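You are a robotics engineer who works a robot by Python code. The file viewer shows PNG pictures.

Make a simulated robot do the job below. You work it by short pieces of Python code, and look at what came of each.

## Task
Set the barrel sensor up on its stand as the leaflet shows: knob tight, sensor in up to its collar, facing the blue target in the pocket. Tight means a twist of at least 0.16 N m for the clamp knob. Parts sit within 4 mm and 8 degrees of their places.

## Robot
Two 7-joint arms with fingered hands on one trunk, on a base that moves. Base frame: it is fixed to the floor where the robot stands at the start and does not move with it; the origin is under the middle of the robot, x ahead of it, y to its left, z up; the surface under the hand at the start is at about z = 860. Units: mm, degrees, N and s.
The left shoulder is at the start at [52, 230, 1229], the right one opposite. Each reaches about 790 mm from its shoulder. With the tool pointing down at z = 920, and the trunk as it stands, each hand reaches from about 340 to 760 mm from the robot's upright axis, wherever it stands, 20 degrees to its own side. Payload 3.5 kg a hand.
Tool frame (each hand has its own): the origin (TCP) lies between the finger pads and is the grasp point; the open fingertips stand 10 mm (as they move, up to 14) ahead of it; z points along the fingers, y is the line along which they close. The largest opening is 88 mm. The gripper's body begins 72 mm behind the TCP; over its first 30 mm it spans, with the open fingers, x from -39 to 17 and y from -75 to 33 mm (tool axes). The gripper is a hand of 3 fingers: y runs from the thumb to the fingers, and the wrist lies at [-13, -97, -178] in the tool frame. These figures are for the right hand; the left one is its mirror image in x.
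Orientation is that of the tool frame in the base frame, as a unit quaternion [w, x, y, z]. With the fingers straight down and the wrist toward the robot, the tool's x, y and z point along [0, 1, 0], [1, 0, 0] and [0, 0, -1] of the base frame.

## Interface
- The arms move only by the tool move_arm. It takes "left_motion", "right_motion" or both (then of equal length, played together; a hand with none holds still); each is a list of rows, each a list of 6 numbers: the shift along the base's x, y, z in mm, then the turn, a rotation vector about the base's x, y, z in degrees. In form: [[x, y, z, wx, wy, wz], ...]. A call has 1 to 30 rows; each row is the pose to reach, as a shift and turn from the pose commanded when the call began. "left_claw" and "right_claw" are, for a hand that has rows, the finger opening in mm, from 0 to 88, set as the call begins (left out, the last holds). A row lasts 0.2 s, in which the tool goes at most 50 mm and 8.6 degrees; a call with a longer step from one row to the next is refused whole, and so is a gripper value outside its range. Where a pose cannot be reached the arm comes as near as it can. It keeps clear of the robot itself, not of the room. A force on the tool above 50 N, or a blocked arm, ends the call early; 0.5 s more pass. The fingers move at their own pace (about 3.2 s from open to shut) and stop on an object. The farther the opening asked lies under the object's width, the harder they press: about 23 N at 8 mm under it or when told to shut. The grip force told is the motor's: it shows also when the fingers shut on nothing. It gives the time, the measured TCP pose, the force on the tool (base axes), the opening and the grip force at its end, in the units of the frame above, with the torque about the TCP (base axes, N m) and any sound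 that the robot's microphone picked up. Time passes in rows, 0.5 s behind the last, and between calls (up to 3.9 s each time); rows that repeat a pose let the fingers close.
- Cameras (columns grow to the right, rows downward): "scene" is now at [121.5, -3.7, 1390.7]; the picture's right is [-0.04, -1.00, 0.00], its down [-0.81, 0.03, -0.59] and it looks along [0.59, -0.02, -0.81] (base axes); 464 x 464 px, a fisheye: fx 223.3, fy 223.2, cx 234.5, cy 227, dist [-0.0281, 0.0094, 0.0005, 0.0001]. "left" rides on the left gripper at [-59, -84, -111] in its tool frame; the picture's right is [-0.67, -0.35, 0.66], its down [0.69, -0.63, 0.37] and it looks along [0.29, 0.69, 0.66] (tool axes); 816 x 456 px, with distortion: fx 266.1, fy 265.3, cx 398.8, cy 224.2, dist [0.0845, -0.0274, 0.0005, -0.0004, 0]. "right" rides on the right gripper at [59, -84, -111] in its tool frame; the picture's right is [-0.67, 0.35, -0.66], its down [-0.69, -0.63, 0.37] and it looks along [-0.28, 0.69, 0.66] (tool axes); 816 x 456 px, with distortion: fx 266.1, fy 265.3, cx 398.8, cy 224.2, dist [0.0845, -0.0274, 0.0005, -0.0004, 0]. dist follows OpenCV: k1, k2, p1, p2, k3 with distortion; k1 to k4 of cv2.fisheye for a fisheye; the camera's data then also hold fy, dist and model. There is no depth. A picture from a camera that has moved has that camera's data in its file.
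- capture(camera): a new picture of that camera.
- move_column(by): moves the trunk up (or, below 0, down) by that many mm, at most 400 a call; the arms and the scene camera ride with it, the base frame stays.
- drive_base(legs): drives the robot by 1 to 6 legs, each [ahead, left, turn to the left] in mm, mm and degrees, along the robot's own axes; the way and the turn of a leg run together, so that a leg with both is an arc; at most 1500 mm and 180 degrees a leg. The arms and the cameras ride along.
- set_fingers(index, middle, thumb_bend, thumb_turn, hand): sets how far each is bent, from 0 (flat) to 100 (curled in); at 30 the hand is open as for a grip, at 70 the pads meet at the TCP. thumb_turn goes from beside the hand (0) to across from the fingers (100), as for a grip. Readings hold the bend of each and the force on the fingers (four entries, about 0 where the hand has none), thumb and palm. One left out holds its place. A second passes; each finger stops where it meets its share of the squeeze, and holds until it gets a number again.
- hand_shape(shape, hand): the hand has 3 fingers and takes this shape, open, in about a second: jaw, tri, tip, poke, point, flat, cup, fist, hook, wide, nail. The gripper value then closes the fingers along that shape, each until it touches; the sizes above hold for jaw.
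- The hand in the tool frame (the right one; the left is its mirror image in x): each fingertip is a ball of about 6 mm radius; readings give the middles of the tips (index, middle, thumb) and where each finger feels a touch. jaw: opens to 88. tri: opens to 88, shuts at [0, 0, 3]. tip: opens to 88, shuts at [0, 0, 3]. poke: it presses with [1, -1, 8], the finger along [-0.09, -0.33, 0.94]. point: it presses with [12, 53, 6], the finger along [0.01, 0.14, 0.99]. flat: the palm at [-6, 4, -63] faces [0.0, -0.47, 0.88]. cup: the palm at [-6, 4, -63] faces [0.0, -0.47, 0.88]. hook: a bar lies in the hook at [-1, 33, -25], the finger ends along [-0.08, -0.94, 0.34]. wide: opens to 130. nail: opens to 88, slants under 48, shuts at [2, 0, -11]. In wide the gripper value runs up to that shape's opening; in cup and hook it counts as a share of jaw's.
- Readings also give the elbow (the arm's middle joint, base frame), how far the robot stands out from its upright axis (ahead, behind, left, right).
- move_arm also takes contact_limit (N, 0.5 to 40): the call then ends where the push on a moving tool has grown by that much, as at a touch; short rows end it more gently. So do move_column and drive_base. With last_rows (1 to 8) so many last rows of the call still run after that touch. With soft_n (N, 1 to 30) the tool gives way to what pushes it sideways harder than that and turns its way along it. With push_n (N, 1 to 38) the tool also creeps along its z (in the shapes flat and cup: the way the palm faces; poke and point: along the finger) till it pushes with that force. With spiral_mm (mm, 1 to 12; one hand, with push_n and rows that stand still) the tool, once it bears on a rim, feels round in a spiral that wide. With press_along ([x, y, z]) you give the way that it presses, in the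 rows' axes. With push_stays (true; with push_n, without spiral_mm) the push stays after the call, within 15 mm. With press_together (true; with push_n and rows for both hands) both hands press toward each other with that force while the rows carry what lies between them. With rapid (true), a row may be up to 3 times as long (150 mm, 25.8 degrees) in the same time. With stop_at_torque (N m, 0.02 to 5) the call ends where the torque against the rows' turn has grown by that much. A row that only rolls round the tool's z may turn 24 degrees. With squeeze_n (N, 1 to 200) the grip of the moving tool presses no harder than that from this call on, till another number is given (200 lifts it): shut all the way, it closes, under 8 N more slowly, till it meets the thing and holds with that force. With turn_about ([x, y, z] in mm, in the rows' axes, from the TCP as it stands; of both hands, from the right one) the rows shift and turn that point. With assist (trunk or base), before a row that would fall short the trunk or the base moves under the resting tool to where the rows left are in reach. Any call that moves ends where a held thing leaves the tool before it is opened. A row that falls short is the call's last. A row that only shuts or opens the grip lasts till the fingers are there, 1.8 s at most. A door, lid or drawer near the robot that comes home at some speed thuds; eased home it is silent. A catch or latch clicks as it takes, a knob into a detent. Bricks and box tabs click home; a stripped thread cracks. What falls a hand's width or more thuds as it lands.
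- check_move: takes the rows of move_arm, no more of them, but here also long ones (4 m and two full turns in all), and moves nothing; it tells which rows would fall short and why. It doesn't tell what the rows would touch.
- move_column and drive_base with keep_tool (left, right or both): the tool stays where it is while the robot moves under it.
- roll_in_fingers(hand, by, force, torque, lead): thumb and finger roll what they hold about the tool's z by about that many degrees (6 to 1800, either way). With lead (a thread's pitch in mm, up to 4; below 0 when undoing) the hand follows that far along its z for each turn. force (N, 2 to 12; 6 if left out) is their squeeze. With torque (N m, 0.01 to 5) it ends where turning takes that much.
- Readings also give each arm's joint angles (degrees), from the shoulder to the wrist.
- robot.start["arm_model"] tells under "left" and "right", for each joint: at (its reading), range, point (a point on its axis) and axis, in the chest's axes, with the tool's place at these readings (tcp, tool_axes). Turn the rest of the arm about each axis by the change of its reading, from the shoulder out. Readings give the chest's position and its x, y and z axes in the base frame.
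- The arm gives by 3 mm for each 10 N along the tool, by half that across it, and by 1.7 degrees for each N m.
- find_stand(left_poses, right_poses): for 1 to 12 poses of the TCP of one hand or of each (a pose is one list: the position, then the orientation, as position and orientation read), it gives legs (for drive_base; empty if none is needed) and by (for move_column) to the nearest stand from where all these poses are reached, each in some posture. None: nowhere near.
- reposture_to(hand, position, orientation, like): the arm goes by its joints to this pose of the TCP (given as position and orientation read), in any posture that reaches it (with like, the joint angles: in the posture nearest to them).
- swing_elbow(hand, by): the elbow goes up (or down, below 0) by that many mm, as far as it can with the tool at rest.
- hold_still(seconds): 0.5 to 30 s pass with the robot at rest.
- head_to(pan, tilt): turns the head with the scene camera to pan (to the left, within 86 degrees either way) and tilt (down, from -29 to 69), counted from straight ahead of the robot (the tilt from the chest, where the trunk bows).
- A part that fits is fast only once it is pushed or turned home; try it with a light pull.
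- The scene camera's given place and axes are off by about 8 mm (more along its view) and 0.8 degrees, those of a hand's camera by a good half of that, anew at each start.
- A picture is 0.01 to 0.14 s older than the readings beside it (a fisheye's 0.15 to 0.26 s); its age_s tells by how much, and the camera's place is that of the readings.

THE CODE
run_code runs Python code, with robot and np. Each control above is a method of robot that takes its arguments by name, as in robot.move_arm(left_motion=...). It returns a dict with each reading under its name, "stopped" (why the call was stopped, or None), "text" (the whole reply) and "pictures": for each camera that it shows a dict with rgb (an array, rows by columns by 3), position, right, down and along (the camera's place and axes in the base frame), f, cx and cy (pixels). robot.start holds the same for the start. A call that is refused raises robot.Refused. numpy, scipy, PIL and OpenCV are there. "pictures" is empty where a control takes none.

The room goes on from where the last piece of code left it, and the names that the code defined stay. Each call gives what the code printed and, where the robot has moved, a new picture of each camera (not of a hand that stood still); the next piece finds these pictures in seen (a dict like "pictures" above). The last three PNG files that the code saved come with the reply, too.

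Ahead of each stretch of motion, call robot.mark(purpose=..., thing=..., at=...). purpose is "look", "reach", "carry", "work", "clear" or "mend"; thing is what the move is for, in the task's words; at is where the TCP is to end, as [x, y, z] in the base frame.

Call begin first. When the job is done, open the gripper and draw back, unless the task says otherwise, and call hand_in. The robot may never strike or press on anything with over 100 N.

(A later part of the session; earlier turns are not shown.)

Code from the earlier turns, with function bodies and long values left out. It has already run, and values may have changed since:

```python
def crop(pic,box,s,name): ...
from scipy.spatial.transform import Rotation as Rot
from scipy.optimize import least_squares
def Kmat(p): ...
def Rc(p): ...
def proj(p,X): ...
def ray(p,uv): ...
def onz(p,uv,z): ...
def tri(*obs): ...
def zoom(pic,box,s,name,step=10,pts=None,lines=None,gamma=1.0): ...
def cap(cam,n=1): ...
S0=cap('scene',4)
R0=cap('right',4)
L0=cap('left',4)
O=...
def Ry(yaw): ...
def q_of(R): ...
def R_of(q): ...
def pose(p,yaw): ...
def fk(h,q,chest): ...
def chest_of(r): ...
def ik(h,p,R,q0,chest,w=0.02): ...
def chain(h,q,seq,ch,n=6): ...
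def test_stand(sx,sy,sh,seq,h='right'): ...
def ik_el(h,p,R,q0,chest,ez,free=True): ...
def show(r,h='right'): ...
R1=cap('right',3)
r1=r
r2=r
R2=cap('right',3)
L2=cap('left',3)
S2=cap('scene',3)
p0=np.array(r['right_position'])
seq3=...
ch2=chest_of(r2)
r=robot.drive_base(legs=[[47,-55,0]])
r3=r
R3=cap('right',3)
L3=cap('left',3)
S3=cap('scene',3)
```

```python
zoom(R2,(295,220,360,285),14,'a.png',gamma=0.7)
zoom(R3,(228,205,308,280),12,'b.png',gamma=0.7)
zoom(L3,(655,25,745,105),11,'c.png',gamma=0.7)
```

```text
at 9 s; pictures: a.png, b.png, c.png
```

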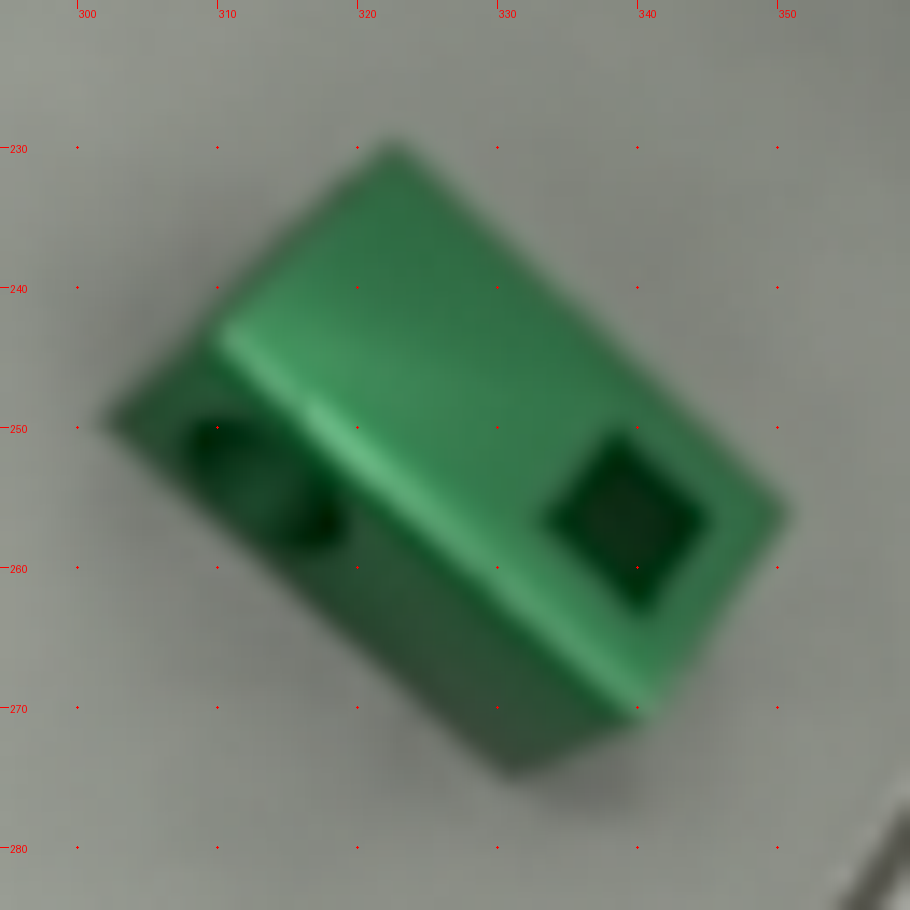

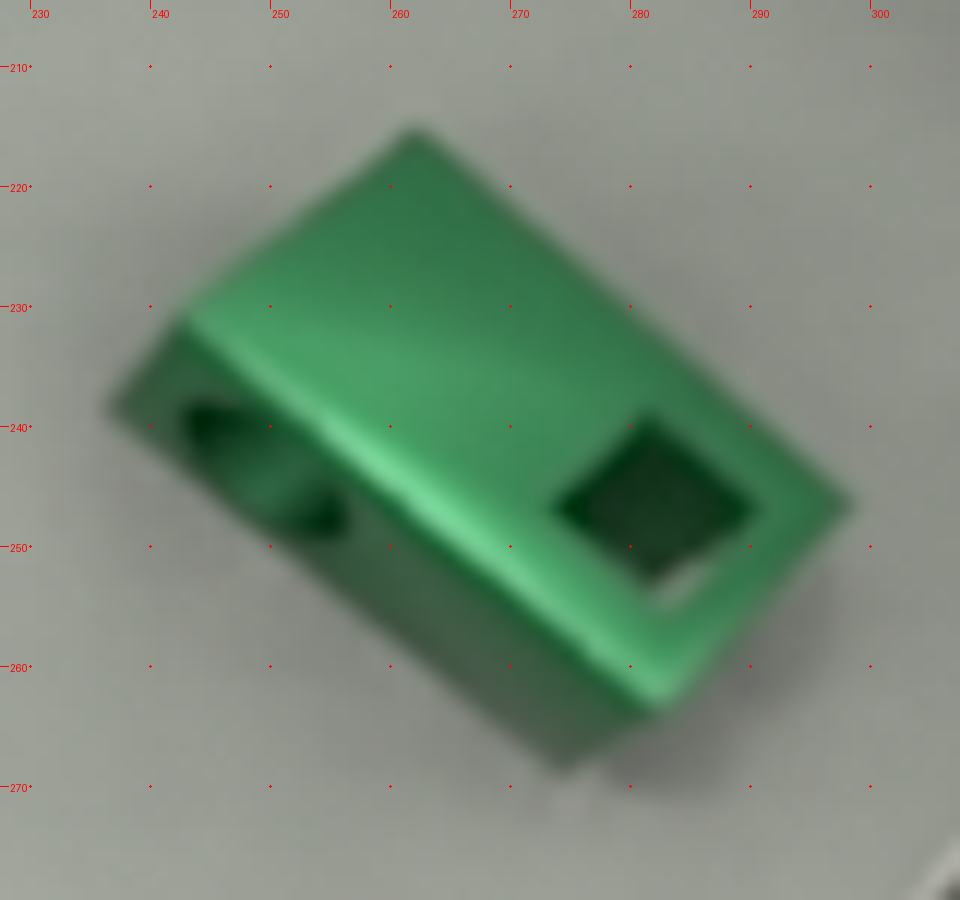

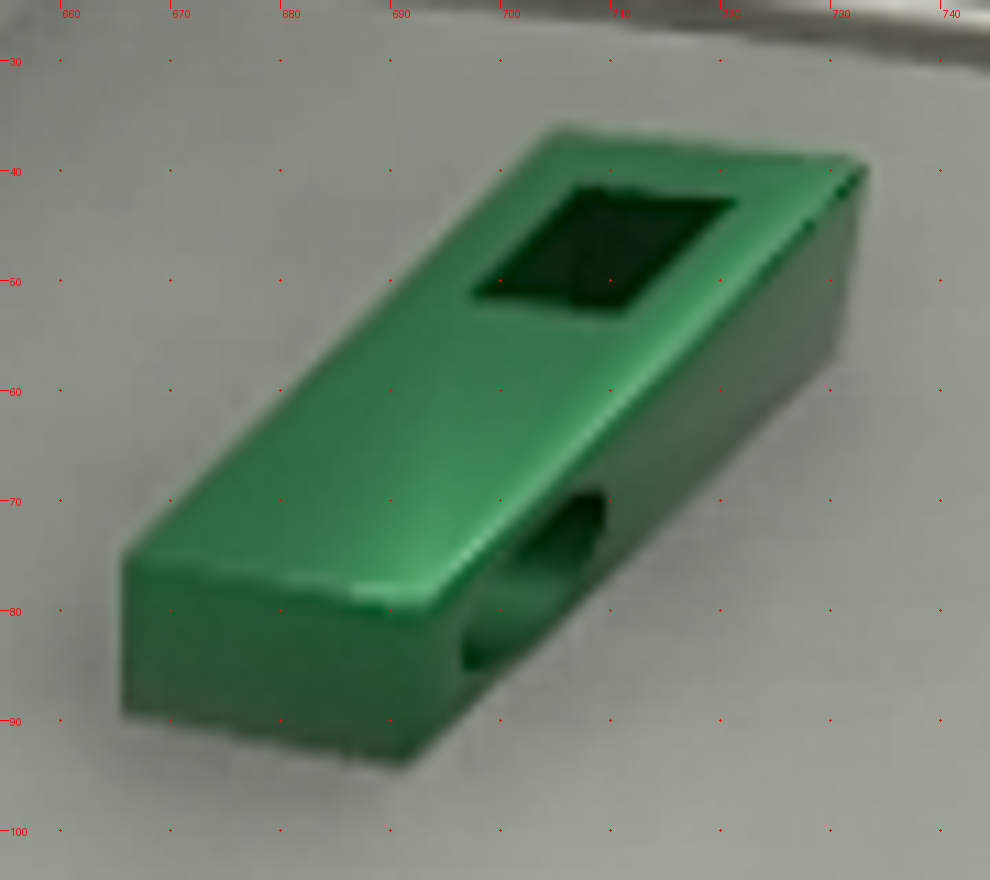

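```python
PICS={'R0':R0,'R1':R1,'R2':R2,'R3':R3,'L0':L0,'L2':L2,'L3':L3,'S0':S0,'S2':S2,'S3':S3}
PRI={}  # name: (mean, sigma)
def addp(n,m,s): PRI[n]=(np.atleast_1d(np.array(m,float)),np.ones(np.size(m))*np.array(s,float))
addp('camR',[0]*6,[3,3,4,.35,.35,.35]); addp('camL',[0]*6,[3,3,4,.35,.35,.35]); addp('camS',[0]*6,[5,5,8,.6,.6,.6])
addp('tz',858,10)
addp('clamp',[748,-258,-84],[30,30,20]); addp('cdim',[58,30,26,15,15,-13],[5,5,5,3,5,5]) # L,W,H,hole,hole offset,bore offset
addp('plate',[428,39,1.5],[30,30,5]); addp('pdim',[100,210,6,8],[10,10,4,3])
addp('post',[22,36],[10,10]); addp('podim',[24,30,14,55,66],[3,10,3,10,10]) # shoulder w, shoulder h, square w, square top h, stud top h (over plate)
def rz(a): a=np.radians(a); return np.array([[np.cos(a),-np.sin(a),0],[np.sin(a),np.cos(a),0],[0,0,1]])
def clampP(a,b,c): # a=+1 square-hole end, b=+1 far side, c=1 top
    return lambda P: np.r_[P['clamp'][:2],P['tz'][0]]+rz(P['clamp'][2])@[a*P['cdim'][0]/2,b*P['cdim'][1]/2,c*P['cdim'][2]]
def holeP(a,b,c=1):
    return lambda P: np.r_[P['clamp'][:2],P['tz'][0]]+rz(P['clamp'][2])@[P['cdim'][4]+a*P['cdim'][3]/2,b*P['cdim'][3]/2,c*P['cdim'][2]]
def onplate(P,v): return np.r_[P['plate'][:2],P['tz'][0]+P['pdim'][2]]+rz(P['plate'][2])@np.array(v,float)
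def plateP(a,b,ins=0): return lambda P: onplate(P,[a*(P['pdim'][0]/2-ins*P['pdim'][3]),b*(P['pdim'][1]/2-ins*P['pdim'][3]),0.5*ins])
def shP(a,b,c=1): return lambda P: onplate(P,[P['post'][0]+a*P['podim'][0]/2,P['post'][1]+b*P['podim'][0]/2,c*P['podim'][1]])
def sqP(a,b,c=1): return lambda P: onplate(P,[P['post'][0]+a*P['podim'][2]/2,P['post'][1]+b*P['podim'][2]/2,P['podim'][3] if c else P['podim'][1]])
studP=lambda P: onplate(P,[P['post'][0],P['post'][1],P['podim'][4]])
def freeP(n,x0=None):
    if x0 is not None: addp(n,x0,100)
    return lambda P:P[n]
OBS=[]
def ob(pic,f,uv,s=0.6): OBS.append((pic,f,np.array(uv,float),s))
def clampobs(pic,fl,nl,fr,nr,bnl,bnr,hole=None,s=0.6):
    for f,uv in zip([clampP(-1,1,1),clampP(-1,-1,1),clampP(1,1,1),clampP(1,-1,1),clampP(-1,-1,0),clampP(1,-1,0)],[fl,nl,fr,nr,bnl,bnr]):
        if uv: ob(pic,f,uv,s)
    if hole:
        for f,uv in zip([holeP(-1,1),holeP(-1,-1),holeP(1,1),holeP(1,-1)],hole):
            if uv: ob(pic,f,uv,s)
clampobs('L0',(678.3,54),(701.5,57.5),(711,20),(736.3,22),(700.7,70.5),(734.3,38),[(705,33.3),(717.5,33.8),(713.6,24.3),(726.2,24.8)])
clampobs('R0',(375.5,194),(370,203),(394.3,211.3),(389.3,220.3),(363.3,207.7),(382.3,224.7))
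clampobs('R1',(305,240),(291.5,254),(331.8,264.5),(321.3,279),(284.7,259),(312.7,283),[(319.7,258.7),(314,265.5),(326.2,265),(321,272)])
clampobs('R2',(322.7,228.8),(309.3,243.2),(351.5,256),(341,271.3),(301.2,249.7),(330.8,275.7),[(338.6,249.6),(333,256.6),(345.6,256.6),(340.3,264)])
clampobs('R3',(262,214.3),(242.3,231),(299,246.5),(282.5,264.2),(235.8,238.5),(274.3,269.3),[(281.6,238.4),(273.2,246.8),(291,246.8),(282.7,255.7)])
clampobs('L3',(665.6,75),(693,79.7),(705,35.8),(733.8,39),(691.5,94.5),(730.7,57),[(697,51.6),(711.3,53.2),(707,41.4),(722,42.6)])
for f,k in [(plateP(1,-1),'plate_far_right'),(plateP(1,-1,1),'screw_far_right'),(plateP(1,1),'plate_far_left'),(plateP(1,1,1),'screw_far_left'),(plateP(-1,-1),'plate_near_right'),(plateP(-1,-1,1),'screw_near_right'),(studP,'stud_top'),(shP(-1,-1),'shoulder_nr'),(shP(1,-1),'shoulder_fr')]+[(freeP(k,tri(*O[k])[0]),k) for k in ['leaf_bot_right','leaf_top_right','leaf_top_left','leaf_bot_left','pocket_top','knob_top']]:
    for p,uv in O[k]: ob([n for n in PICS if PICS[n] is p][0],f,uv,0.7)
ob('S0',plateP(-1,1),(175,269.3)); ob('L0',shP(1,1),(688,365.5)); ob('L0',shP(-1,1),(716.3,388.3))
ob('R0',shP(-1,-1,0),(23.3,164.3)); ob('R0',shP(1,-1,0),(51,153)); ob('R0',sqP(-1,-1,0),(18,141.5)); ob('R0',sqP(1,-1,0),(35,134.7))
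ob('R0',sqP(-1,-1),(12,123),1.); ob('R0',sqP(1,-1),(30,116.7),1.)
ob('L0',sqP(1,-1),(714.3,357.7),1.); ob('L0',sqP(-1,-1),(731.3,371.5),1.); ob('L0',sqP(-1,1),(717.8,379.3),1.); ob('L0',sqP(1,1),(701.3,366),1.)
ob('L3',freeP('leaf_top_right'),(514,97),1); ob('L3',freeP('leaf_bot_right'),(721,319),1); ob('L3',freeP('leaf_top_left'),(229.5,402),1)
def corr(n,P):
    p=dict(PICS[n]); e=P['cam'+n[0]]+P.get('n'+n,np.zeros(6)); M=Rc(p)
    p['position']=p['position']+M@e[:3]; M=M@Rot.from_rotvec(np.radians(e[3:])).as_matrix()
    p['right'],p['down'],p['along']=M.T; return p
SOL={}; EXTRA=[]
def solve(verbose=True):
    global SOL,SD
    for n in PICS:
        if 'n'+n not in PRI: addp('n'+n,[0]*6,[.6,.6,.6,.12,.12,.12])
    names=list(PRI); idx=np.cumsum([0]+[len(PRI[n][0]) for n in names])
    m=np.concatenate([PRI[n][0] for n in names]); sg=np.concatenate([PRI[n][1] for n in names])
    x0=np.concatenate([SOL[n] if n in SOL and len(SOL[n])==len(PRI[n][0]) else PRI[n][0] for n in names])
    un=lambda x:{n:x[idx[i]:idx[i+1]] for i,n in enumerate(names)}
    by={n:[o for o in OBS if o[0]==n] for n in PICS}
    def f(x):
        P=un(x); out=[(x-m)/sg]
        for n,os_ in by.items():
            if os_: out.append(((proj(corr(n,P),[o[1](P) for o in os_])-[o[2] for o in os_])/np.array([[o[3]] for o in os_])).ravel())
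        for g in EXTRA: out.append(np.atleast_1d(g(P)))
        return np.concatenate(out)
    s=least_squares(f,x0,loss='soft_l1',f_scale=2,max_nfev=25,x_scale='jac')
    SOL=un(s.x); SD=un(np.sqrt(np.diag(np.linalg.inv(s.jac.T@s.jac))))
    if verbose:
        print('cost',s.cost,len(s.fun)-len(x0))
        for n in names:
            if not(n[0]=='n' and n[1:] in PICS): print(n,SOL[n],'+-',SD[n])
        for n,os_ in by.items():
            if os_: e=proj(corr(n,SOL),[o[1](SOL) for o in os_])-[o[2] for o in os_]; print(n,'rms',round(float(np.sqrt((e**2).mean())),2),'max',round(float(abs(e).max()),2),SOL['n'+n])
solve()
```

```text
cost 30.68312080912844 216
camR [-0.69 -1.4  -2.86 -0.06  0.19 -0.14] +- [2.3  2.51 2.81 0.24 0.21 0.24]
camL [ 2.47 -0.6   0.04  0.26  0.47  0.17] +- [2.52 2.26 2.77 0.23 0.25 0.21]
camS [-0.11 -3.81  6.51  0.14  0.27 -0.5 ] +- [3.51 4.07 3.78 0.39 0.35 0.3 ]
tz [862.47] +- [3.68]
clamp [ 733.23 -253.56  -85.38] +- [3.15 2.77 0.34]
cdim [ 54.94  29.1   26.59  14.34  14.17 -13.  ] +- [0.47 0.37 0.53 0.25 0.24 5.  ]
plate [425.97  34.63   2.27] +- [2.68 2.47 0.23]
pdim [ 98.05 206.4   10.54   7.47] +- [0.81 1.62 2.23 0.31]
post [21.97 34.95] +- [0.38 0.47]
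podim [23.05 28.93 13.05 56.36 64.18] +- [0.31 0.84 0.34 1.24 1.17]
leaf_bot_right [521.43 -37.   867.63] +- [2.76 2.46 4.12]
leaf_top_right [ 670.04  -33.35 1124.38] +- [3.07 2.29 2.88]
leaf_top_left [ 659.65  375.29 1125.7 ] +- [4.21 4.79 3.85]
leaf_bot_left [514.55 376.07 866.95] +- [3.48 5.24 7.04]
pocket_top [422.11 -24.15 897.15] +- [2.88 2.7  5.58]
knob_top [325.86 -71.71 878.37] +- [2.75 2.57 5.75]
R0 rms 0.29 max 0.81 [ 0.08  0.13 -0.05 -0.03  0.06 -0.03]
R1 rms 0.25 max 0.48 [-0.15  0.45 -0.08 -0.14 -0.05 -0.03]
R2 rms 0.22 max 0.4 [-0.1  -0.51  0.    0.14 -0.03  0.03]
R3 rms 0.3 max 0.7 [ 0.14 -0.14  0.07  0.02  0.04  0.01]
L0 rms 0.31 max 0.94 [-0.05  0.53 -0.39  0.03  0.12  0.02]
L3 rms 0.45 max 1.53 [ 0.14 -0.56  0.39 -0.   -0.06  0.  ]
S0 rms 0.36 max 1.24 [-0.   -0.05  0.03  0.01  0.01 -0.02]
at 9 s; pictures: none, as the robot has not moved
```

```python
from scipy.interpolate import PchipInterpolator
cur=r3
def cpose(r=None):
    r=r or cur; return np.array(r['right_position'],float),R_of(r['right_orientation'])
def plan(wps,vmax=40,wmax=8.0,ease=True,ref=None):
    p0,Rr=ref or cpose()
    K=[np.zeros(6)]
    for p,R in wps:
        R=Ry(R) if np.isscalar(R) else R
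        K.append(np.r_[np.array(p,float)-p0,np.degrees((R*Rr.inv()).as_rotvec())])
    K=np.array(K); cost=lambda D:np.maximum(np.linalg.norm(D[:,:3],axis=1)/vmax,np.linalg.norm(D[:,3:],axis=1)/wmax)
    s=np.r_[0,np.cumsum(cost(np.diff(K,axis=0))+1e-6)]
    f=PchipInterpolator(s,K,axis=0)
    for n in range(max(1,int(s[-1])),200):
        u=np.arange(n+1)/n
        if ease: u=u-0.5*np.sin(2*np.pi*u)/(2*np.pi)
        rows=f(u*s[-1])
        if cost(np.diff(rows,axis=0)).max()<=1: break
    return [[float(v) for v in x] for x in rows[1:]]
def go(wps,claw=None,vmax=40,wmax=8.0,ease=True,ref=None,full=False,**kw):
    global cur
    rows=plan(wps,vmax,wmax,ease,ref); assert len(rows)<=30,len(rows)
    if claw is not None: kw['right_claw']=claw
    cur=robot.move_arm(right_motion=rows,**kw); rep(cur); return cur
KNOWN=tuple(k+':' for k in robot.start.keys())
def rep(r):
    show(r); print('   tips',r['right_fingertips'],'ff',r['right_finger forces'],'Lelbow',r['left_elbow'],'Lpos',r['left_position'])
    for l in r['text'].split('\n'):
        if not l.startswith(KNOWN): print('   >>',l)
robot.mark(purpose='reach',thing='green clamp block',at=[736,-265,878])
go([((728,-270,985),4.6),((736,-265,925),4.6)],claw=60)
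r4=cur; PICS['R4']=cap('right',3)
zoom(PICS['R4'],(300,190,440,330),8,'a.png',gamma=0.7)
```

```text
t 11.1 stop: None | pos [735.3, -264.5, 926.3] yaw/tilt [ 4.62  0.15 -0.33] F [0.5, -0.3, 0.0] T [0.0, 0.0, -0.02] open 61.7 grip 0.0 q [88.8, 48.7, -87.3, 66.0, 87.1, -53.0, 56.8]
   tips [[4.4, 35.6, 3.7], [-8.7, 35.8, 3.5], [0.5, -36.7, 3.0]] ff [0.1, 0.0, 0.0, 0.0, 0.0, 0.0] Lelbow [303.6, 330.6, 1360.3] Lpos [585.8, 94.5, 1170.1]
   >> right joints allow a turn about the tool's z of: [70.0, -50.0]
   >> stops so far: 1
at 11 s; pictures: scene, right, left, a.png
```

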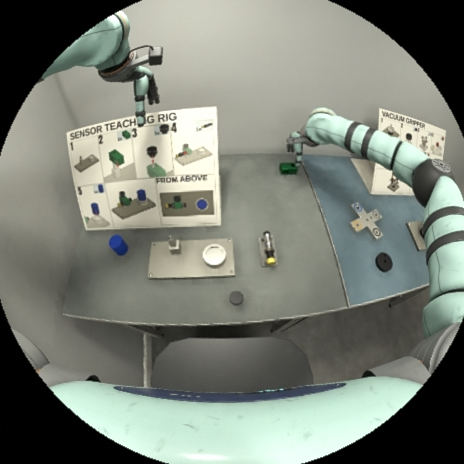

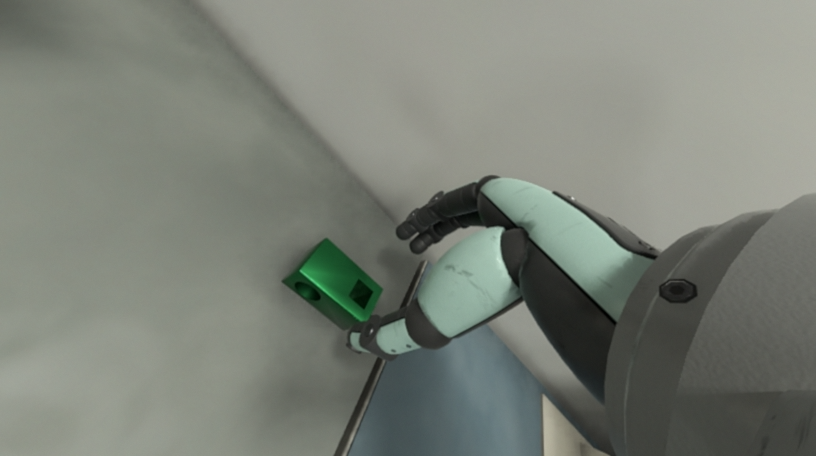

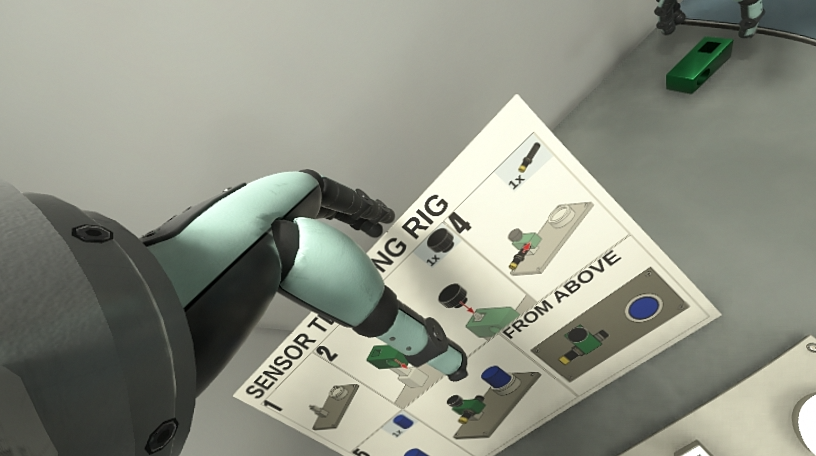

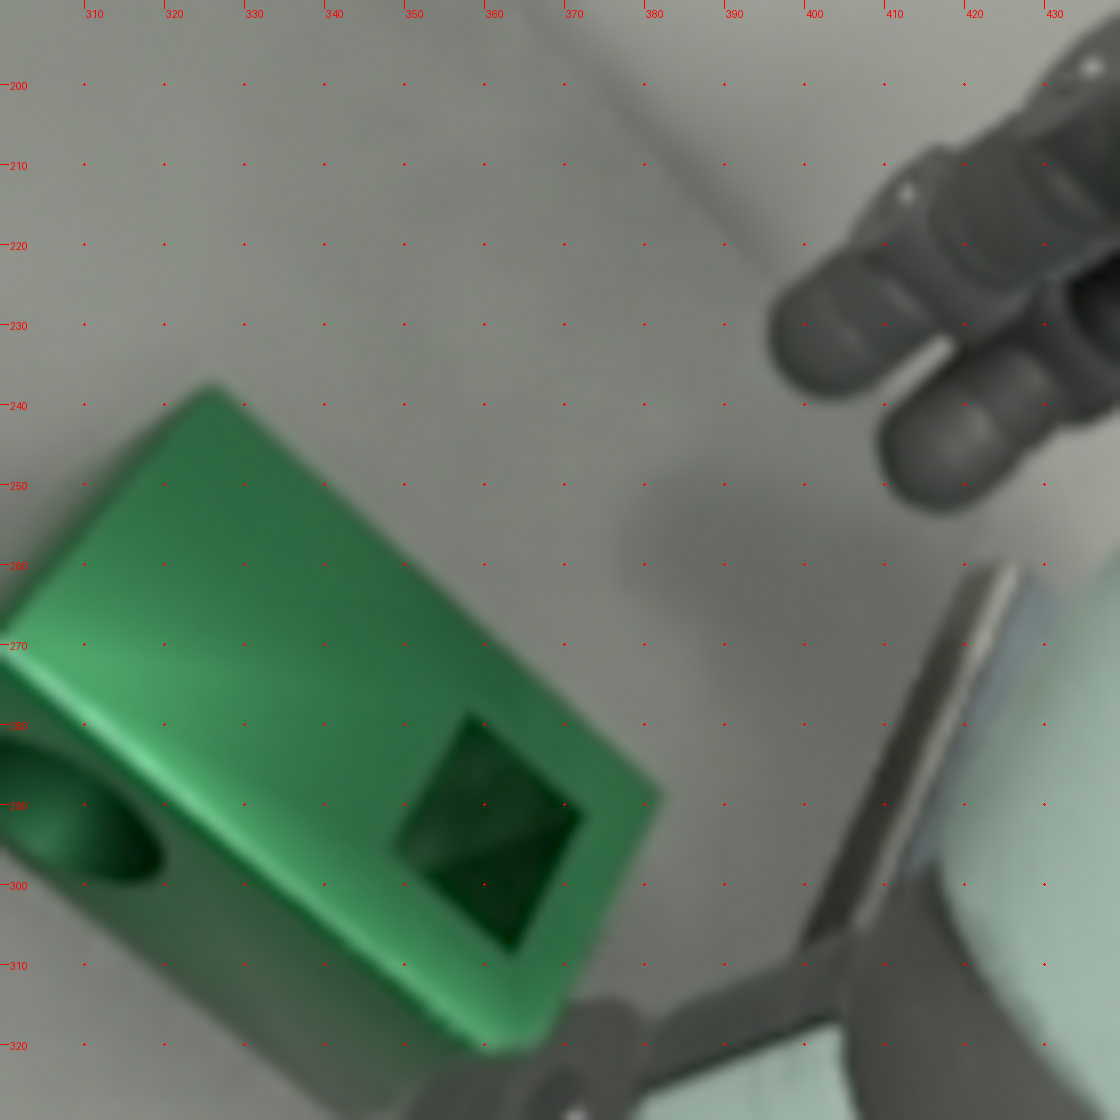

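```python
PICS['L4']=cap('left',3); PICS['S4']=cap('scene',3)
def tips(r,h='right'):
    return np.array(r[h+'_position'])+R_of(r[h+'_orientation']).apply(np.array(r[h+'_fingertips']))
def ball(p,c,rad=6.0,n=24):
    v=c-p['position']; v/=np.linalg.norm(v); a=np.cross(v,[0.3,0.2,1]); a/=np.linalg.norm(a); b=np.cross(v,a)
    t=np.linspace(0,2*np.pi,n+1); return c+rad*(np.outer(np.cos(t),a)+np.outer(np.sin(t),b))
p=corr('R4',SOL); print(proj(p,tips(r4)))
zoom(p,(275,215,435,365),7,'a.png',gamma=0.6,lines=[ball(p,c) for c in tips(r4)])
p=corr('R3',SOL); print(proj(p,tips(r3)))
zoom(p,(320,200,450,395),6,'b.png',gamma=0.6,lines=[ball(p,c) for c in tips(r3)])
p=corr('L4',SOL); print(proj(p,tips(r4)))
zoom(p,(640,0,790,105),8,'c.png',gamma=0.6,lines=[ball(p,c) for c in tips(r4)])
```

```text
[[406.94 233.06]
 [419.99 245.88]
 [363.14 338.77]]
[[413.36 217.12]
 [425.09 230.8 ]
 [347.46 366.25]]
[[669.54  27.06]
 [678.72  17.12]
 [747.43  29.65]]
at 11 s; pictures: a.png, b.png, c.png
```

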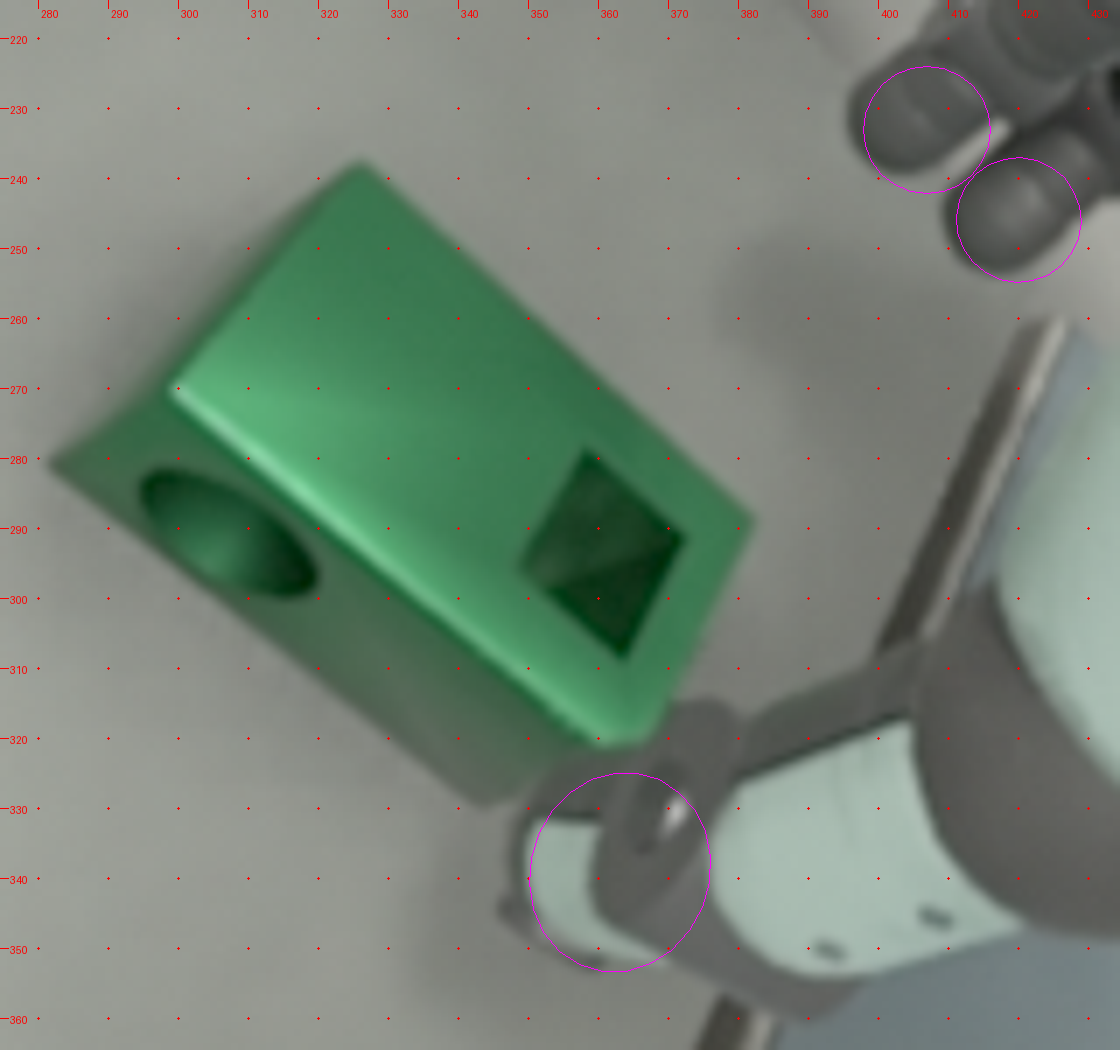

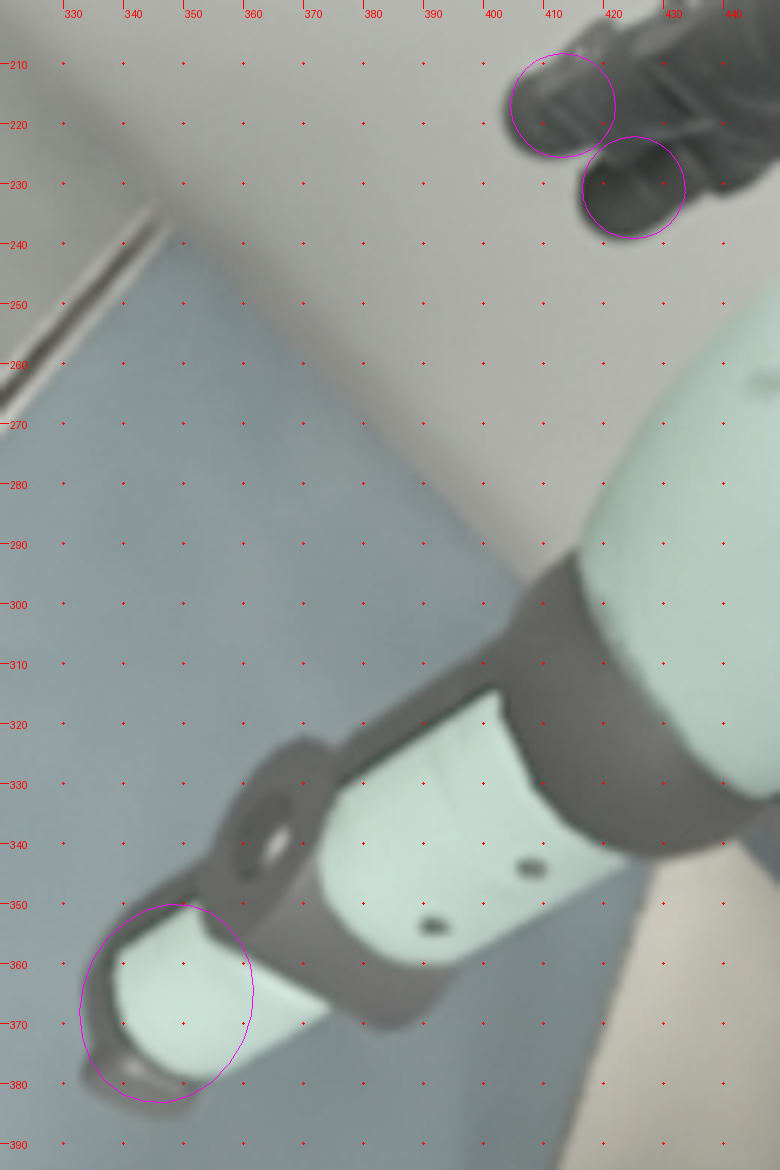

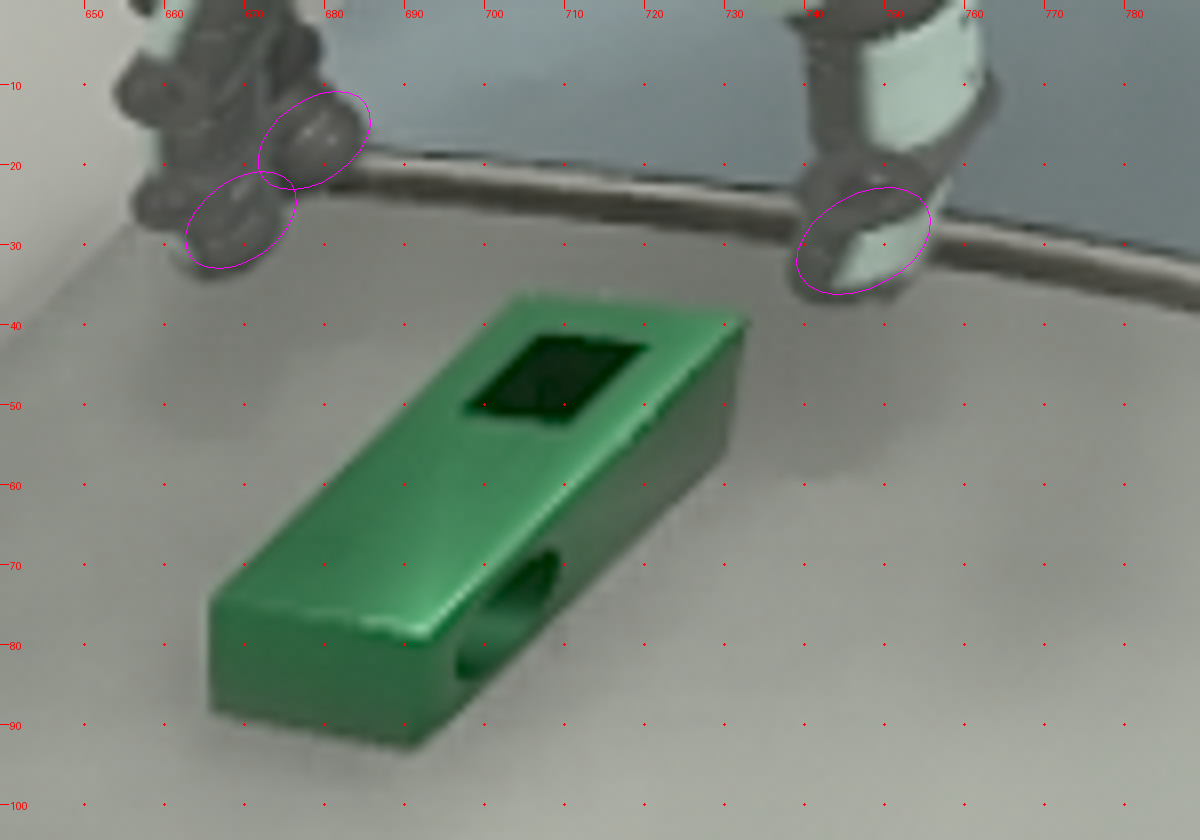

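```python
for n,rr in [('R0',robot.start),('R1',r1),('R2',r2),('R3',r3),('R4',r4)]:
    p0,Rr=cpose(rr); print(n,Rr.inv().apply(PICS[n]['position']-p0),Rr.inv().apply(PICS[n]['along'])*100)
c=robot.capture(camera='right'); print(c['text'][:100], c.keys())
p=r4['pictures']['right']; p0,Rr=cpose(r4); print(Rr.inv().apply(p['position']-p0),Rr.inv().apply(p['along'])*100)
```

```text
R0 [  60.02  -82.72 -109.6 ] [-28.54  69.36  66.14]
R1 [  58.9   -84.8  -110.35] [-28.48  69.6   65.93]
R2 [  60.43  -85.22 -108.54] [-28.72  69.39  66.04]
R3 [  58.86  -83.59 -108.51] [-28.65  69.36  66.09]
R4 [  60.62  -83.77 -108.88] [-28.55  69.5   65.99]
taken dict_keys(['stopped', 'text', 'taken', 'pictures'])
Traceback (most recent call last):
  File "code19", line 5, in <module>
    p=r4['pictures']['right']; p0,Rr=cpose(r4); print(Rr.inv().apply(p['position']-p0),Rr.inv().apply(p['along'])*100)
      ~~~~~~~~~~~~~~^^^^^^^^^
KeyError: 'right'
at 11 s; pictures: none, as the robot has not moved
```

```python
TR=[('R0',robot.start),('R1',r1),('R2',r2),('R3',r3),('R4',r4)]
def mkRT():
    p=dict(PICS['R4'])
    p['position']=np.mean([cpose(rr)[1].inv().apply(PICS[n]['position']-cpose(rr)[0]) for n,rr in TR],0)
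    for k in ('right','down','along'): p[k]=np.mean([cpose(rr)[1].inv().apply(PICS[n][k]) for n,rr in TR],0)
    PICS['RT']=p
mkRT(); addp('nRT',[0]*6,[.3,.3,.3,.05,.05,.05])
cst=lambda v:(lambda P,v=np.array(v,float):v)
ob('RT',cst(r4['right_fingertips'][0]),(404.3,230.6),1.); ob('RT',cst(r4['right_fingertips'][1]),(417.9,245),1.); ob('RT',cst(r4['right_fingertips'][2]),(360.3,338.5),2.)
ob('RT',cst(r3['right_fingertips'][0]),(411.8,217.6),1.); ob('RT',cst(r3['right_fingertips'][1]),(424,231.3),1.); ob('RT',cst(r3['right_fingertips'][2]),(347,367),2.)
for c,uv in zip(tips(r4),[(668.3,28),(677.8,18),(746.5,30.5)]): ob('L4',cst(c),uv,1.2)
clampobs('R4',(326,236.6),(298.3,270.3),(383,288.7),(364,323.5),(280.7,280.7),(343.5,330.5),[(358.2,278.3),(348.3,296),(372.8,291.3),(363.7,309)])
clampobs('L4',(665.6,74),(692.5,79),(704,35.8),(733.3,39),(691.3,93.5),(730.3,56.5),[(697,51),(711,52.6),(706.8,41.2),(721.2,42.4)])
ob('R4',lambda P: np.r_[P['clamp'][:2],P['tz'][0]]+rz(P['clamp'][2])@[P['cdim'][5],-P['cdim'][1]/2,P['cdim'][2]/2],(306.7,290.8))
solve()
```

```text
cost 44.14227887371983 276
camR [ 0.27 -1.26 -3.01 -0.15  0.25 -0.13] +- [0.63 0.72 1.2  0.16 0.15 0.19]
camL [ 2.57 -1.18 -0.18  0.31  0.46  0.19] +- [1.87 1.62 1.67 0.19 0.22 0.19]
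camS [ 0.21 -3.84  5.94  0.14  0.31 -0.46] +- [3.38 3.92 2.94 0.37 0.33 0.29]
tz [861.9] +- [1.49]
clamp [ 734.07 -255.16  -85.41] +- [0.98 0.92 0.27]
cdim [ 54.88  29.16  26.53  14.24  14.21 -13.04] +- [0.33 0.27 0.4  0.18 0.18 0.46]
plate [426.28  34.     2.22] +- [1.26 1.36 0.21]
pdim [ 98.3  206.76  10.66   7.49] +- [0.68 1.31 2.04 0.31]
post [22.03 35.02] +- [0.36 0.44]
podim [23.08 29.05 13.07 56.56 64.4 ] +- [0.29 0.81 0.34 1.19 1.11]
leaf_bot_right [521.89 -37.86 867.1 ] +- [1.25 1.16 2.72]
leaf_top_right [ 670.63  -34.27 1124.48] +- [1.81 0.94 1.42]
leaf_top_left [ 660.4   374.94 1125.86] +- [3.76 4.33 3.25]
leaf_bot_left [515.3  375.96 866.47] +- [2.69 4.59 6.43]
pocket_top [422.35 -24.87 896.79] +- [1.58 1.77 4.73]
knob_top [325.82 -72.44 878.09] +- [1.21 1.52 4.85]
R0 rms 0.29 max 0.82 [-0.03  0.1  -0.04 -0.02  0.03 -0.04]
R1 rms 0.26 max 0.56 [-0.14  0.45 -0.05 -0.14 -0.04 -0.03]
R2 rms 0.22 max 0.39 [-0.11 -0.47  0.05  0.13 -0.03  0.03]
R3 rms 0.31 max 0.77 [ 0.22 -0.04  0.17  0.    0.07  0.  ]
L0 rms 0.31 max 0.95 [-0.05  0.51 -0.39  0.03  0.12  0.02]
L3 rms 0.48 max 1.58 [ 0.2  -0.64  0.38 -0.   -0.06 -0.  ]
S0 rms 0.35 max 1.24 [ 0.   -0.05  0.03  0.01  0.01 -0.02]
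R4 rms 0.56 max 1.88 [ 0.17  0.51 -0.51 -0.06  0.01  0.01]
L4 rms 0.32 max 0.92 [-0.05  0.05  0.    0.   -0.01  0.01]
RT rms 0.81 max 1.96 [-0.02 -0.15  0.07  0.01 -0.    0.  ]
at 11 s; pictures: none, as the robot has not moved
```

```python
g=np.r_[SOL['clamp'][:2],0]+rz(SOL['clamp'][2])@[9,0,0]; g[2]=879.5; print(g)
robot.mark(purpose='reach',thing='green clamp block',at=[float(v) for v in g])
go([(g,4.6)],claw=44,vmax=16)
def grip(claw,n=1,**kw):
    global cur
    cur=robot.move_arm(right_motion=[[0]*6]*n,right_claw=claw,**kw); rep(cur); return cur
grip(20,2)
r5=cur; PICS['R5']=cap('right',3); TR.append(('R5',r5))
zoom(PICS['R5'],(310,205,460,355),7,'a.png',gamma=0.6)
```

```text
[ 734.79 -264.13  879.5 ]
t 12.4 stop: None | pos [734.3, -263.0, 878.8] yaw/tilt [ 4.78 -0.32  0.18] F [0.0, 0.8, 0.2] T [0.0, 0.02, -0.01] open 40.3 grip 0.1 q [84.3, 46.0, -87.6, 63.5, 81.7, -47.8, 57.3]
   tips [[5.1, 24.8, 3.2], [-8.9, 25.7, 3.1], [0.2, -24.7, 2.1]] ff [0.1, 0.1, 0.0, 0.0, 0.0, 0.1] Lelbow [303.6, 330.6, 1360.3] Lpos [585.7, 94.5, 1170.3]
   >> right joints allow a turn about the tool's z of: [70.0, -50.0]
   >> stops so far: 1
t 14.1 stop: None | pos [734.7, -262.9, 878.8] yaw/tilt [ 4.78 -0.32  0.18] F [-0.7, -0.6, -0.1] T [0.04, -0.03, 0.01] open 24.6 grip 17.6 q [84.3, 45.9, -87.6, 63.3, 81.8, -47.8, 57.1]
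   tips [[4.0, 18.5, 2.9], [-9.9, 18.9, 2.1], [0.1, -17.9, 2.2]] ff [12.4, 6.3, 0.1, 0.0, 19.1, 0.0] Lelbow [303.6, 330.6, 1360.3] Lpos [585.7, 94.6, 1170.2]
   >> left_mean force: [0.05, -0.14, 0.32]
   >> right_mean force: [0.36, 0.15, -0.07]
   >> right_touch: [[3.7, 15.0, 2.9], [-8.9, 14.5, 2.5], [-0.3, -13.5, 1.6]]
   >> right joints allow a turn about the tool's z of: [70.0, -50.0]
   >> stops so far: 1
at 14 s; pictures: scene, right, a.png
```

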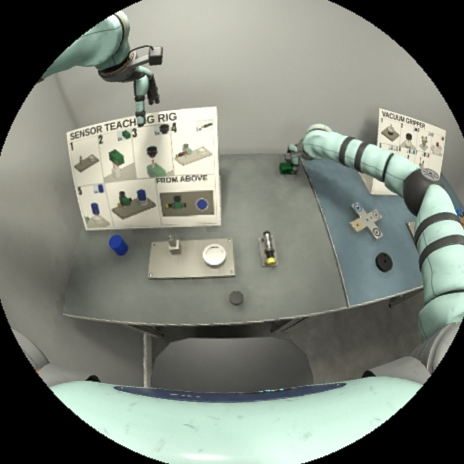

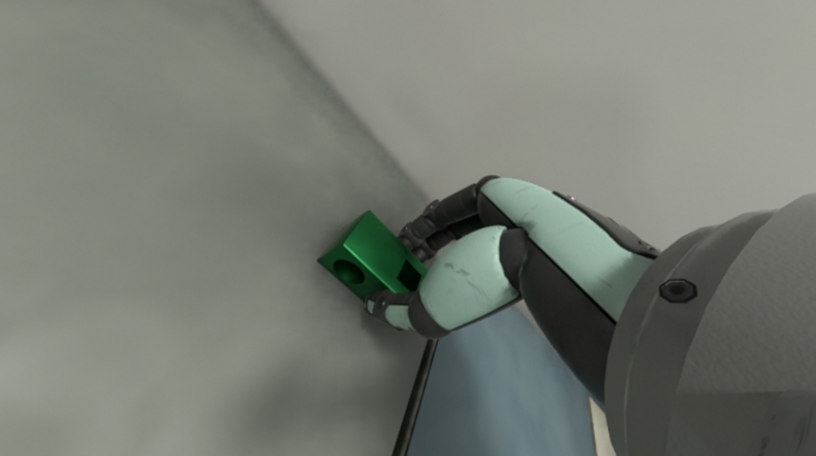

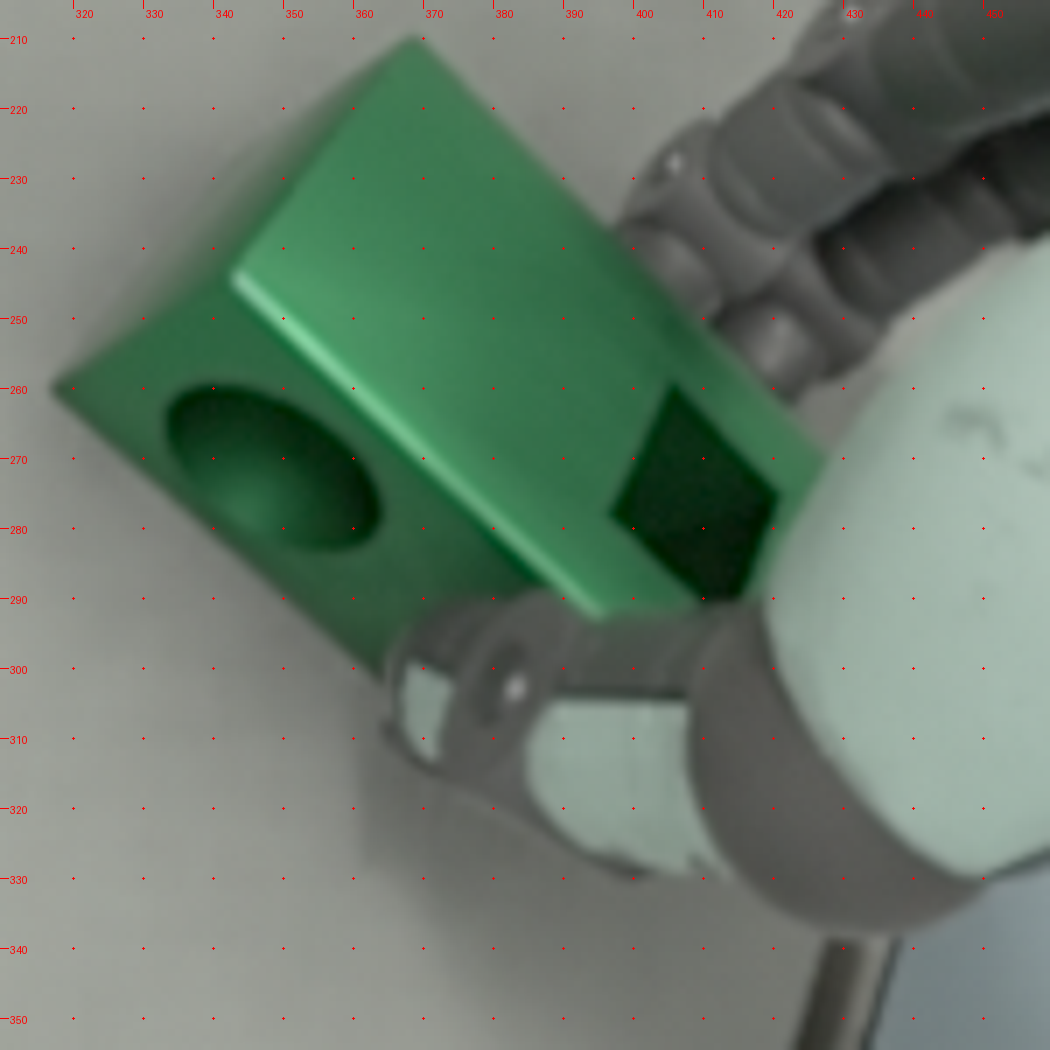

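```python
print(studP(SOL))
robot.mark(purpose='carry',thing='green clamp block',at=[442,70,919])
W=[((728,-260,925),8),((560,-175,985),48),((455,-40,985),82),((442,35,980),92.2)]
print(robot.check_move(right_motion=plan(W,vmax=42))['text'])
go(W,vmax=42)
r6=cur; PICS['R6']=cap('right',3); TR.append(('R6',r6)); PICS['S6']=cap('scene',3); PICS['L6']=cap('left',3)
```

```text
[446.93  69.85 936.96]
every row is in reach
right fingertips at the last pose, as now bent (base frame): [[437.0, 53.0, 977.0], [450.0, 54.0, 977.0], [443.0, 16.0, 978.0]]
t 19.3 stop: None | pos [442.6, 36.0, 978.4] yaw/tilt [91.95  0.11 -0.12] F [0.7, -0.2, 0.0] T [-0.01, -0.03, 0.01] open 25.6 grip 16.4 q [94.5, 35.4, -77.6, 103.8, 109.5, -56.0, 9.1]
   tips [[5.2, 19.3, 3.2], [-9.9, 18.9, 2.1], [0.1, -17.9, 2.2]] ff [9.9, 5.0, 0.0, 0.0, 14.7, 0.1] Lelbow [305.1, 330.9, 1362.7] Lpos [585.2, 96.2, 1170.3]
   >> right_touch: [[4.5, 14.8, 3.5], [-9.3, 15.8, 3.2], [0.5, -14.6, 2.7]]
   >> right joints allow a turn about the tool's z of: [120.0, -80.0]
   >> stops so far: 1
at 19 s; pictures: scene, right
```

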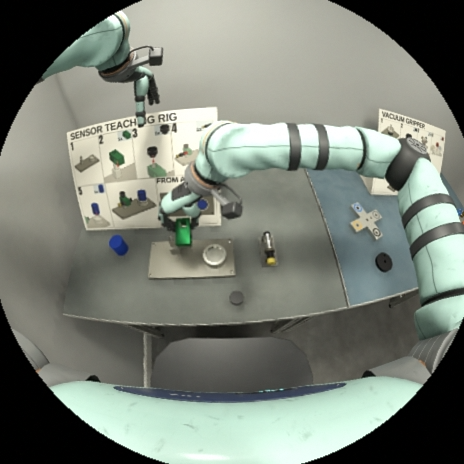

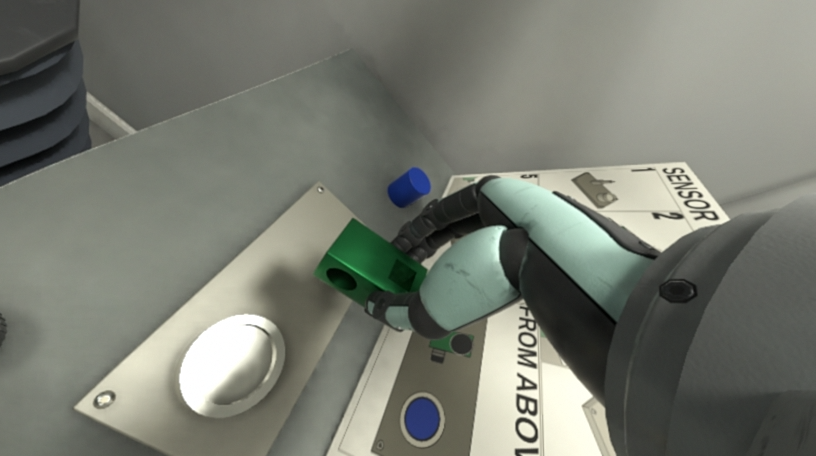

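```python
zoom(PICS['R6'],(300,205,450,345),7,'a.png',gamma=0.55)
zoom(PICS['R6'],(60,160,440,456),3.5,'b.png',step=20,gamma=0.9)
zoom(PICS['S6'],(100,200,290,310),7,'c.png',gamma=0.8)
```

```text
at 19 s; pictures: a.png, b.png, c.png
```

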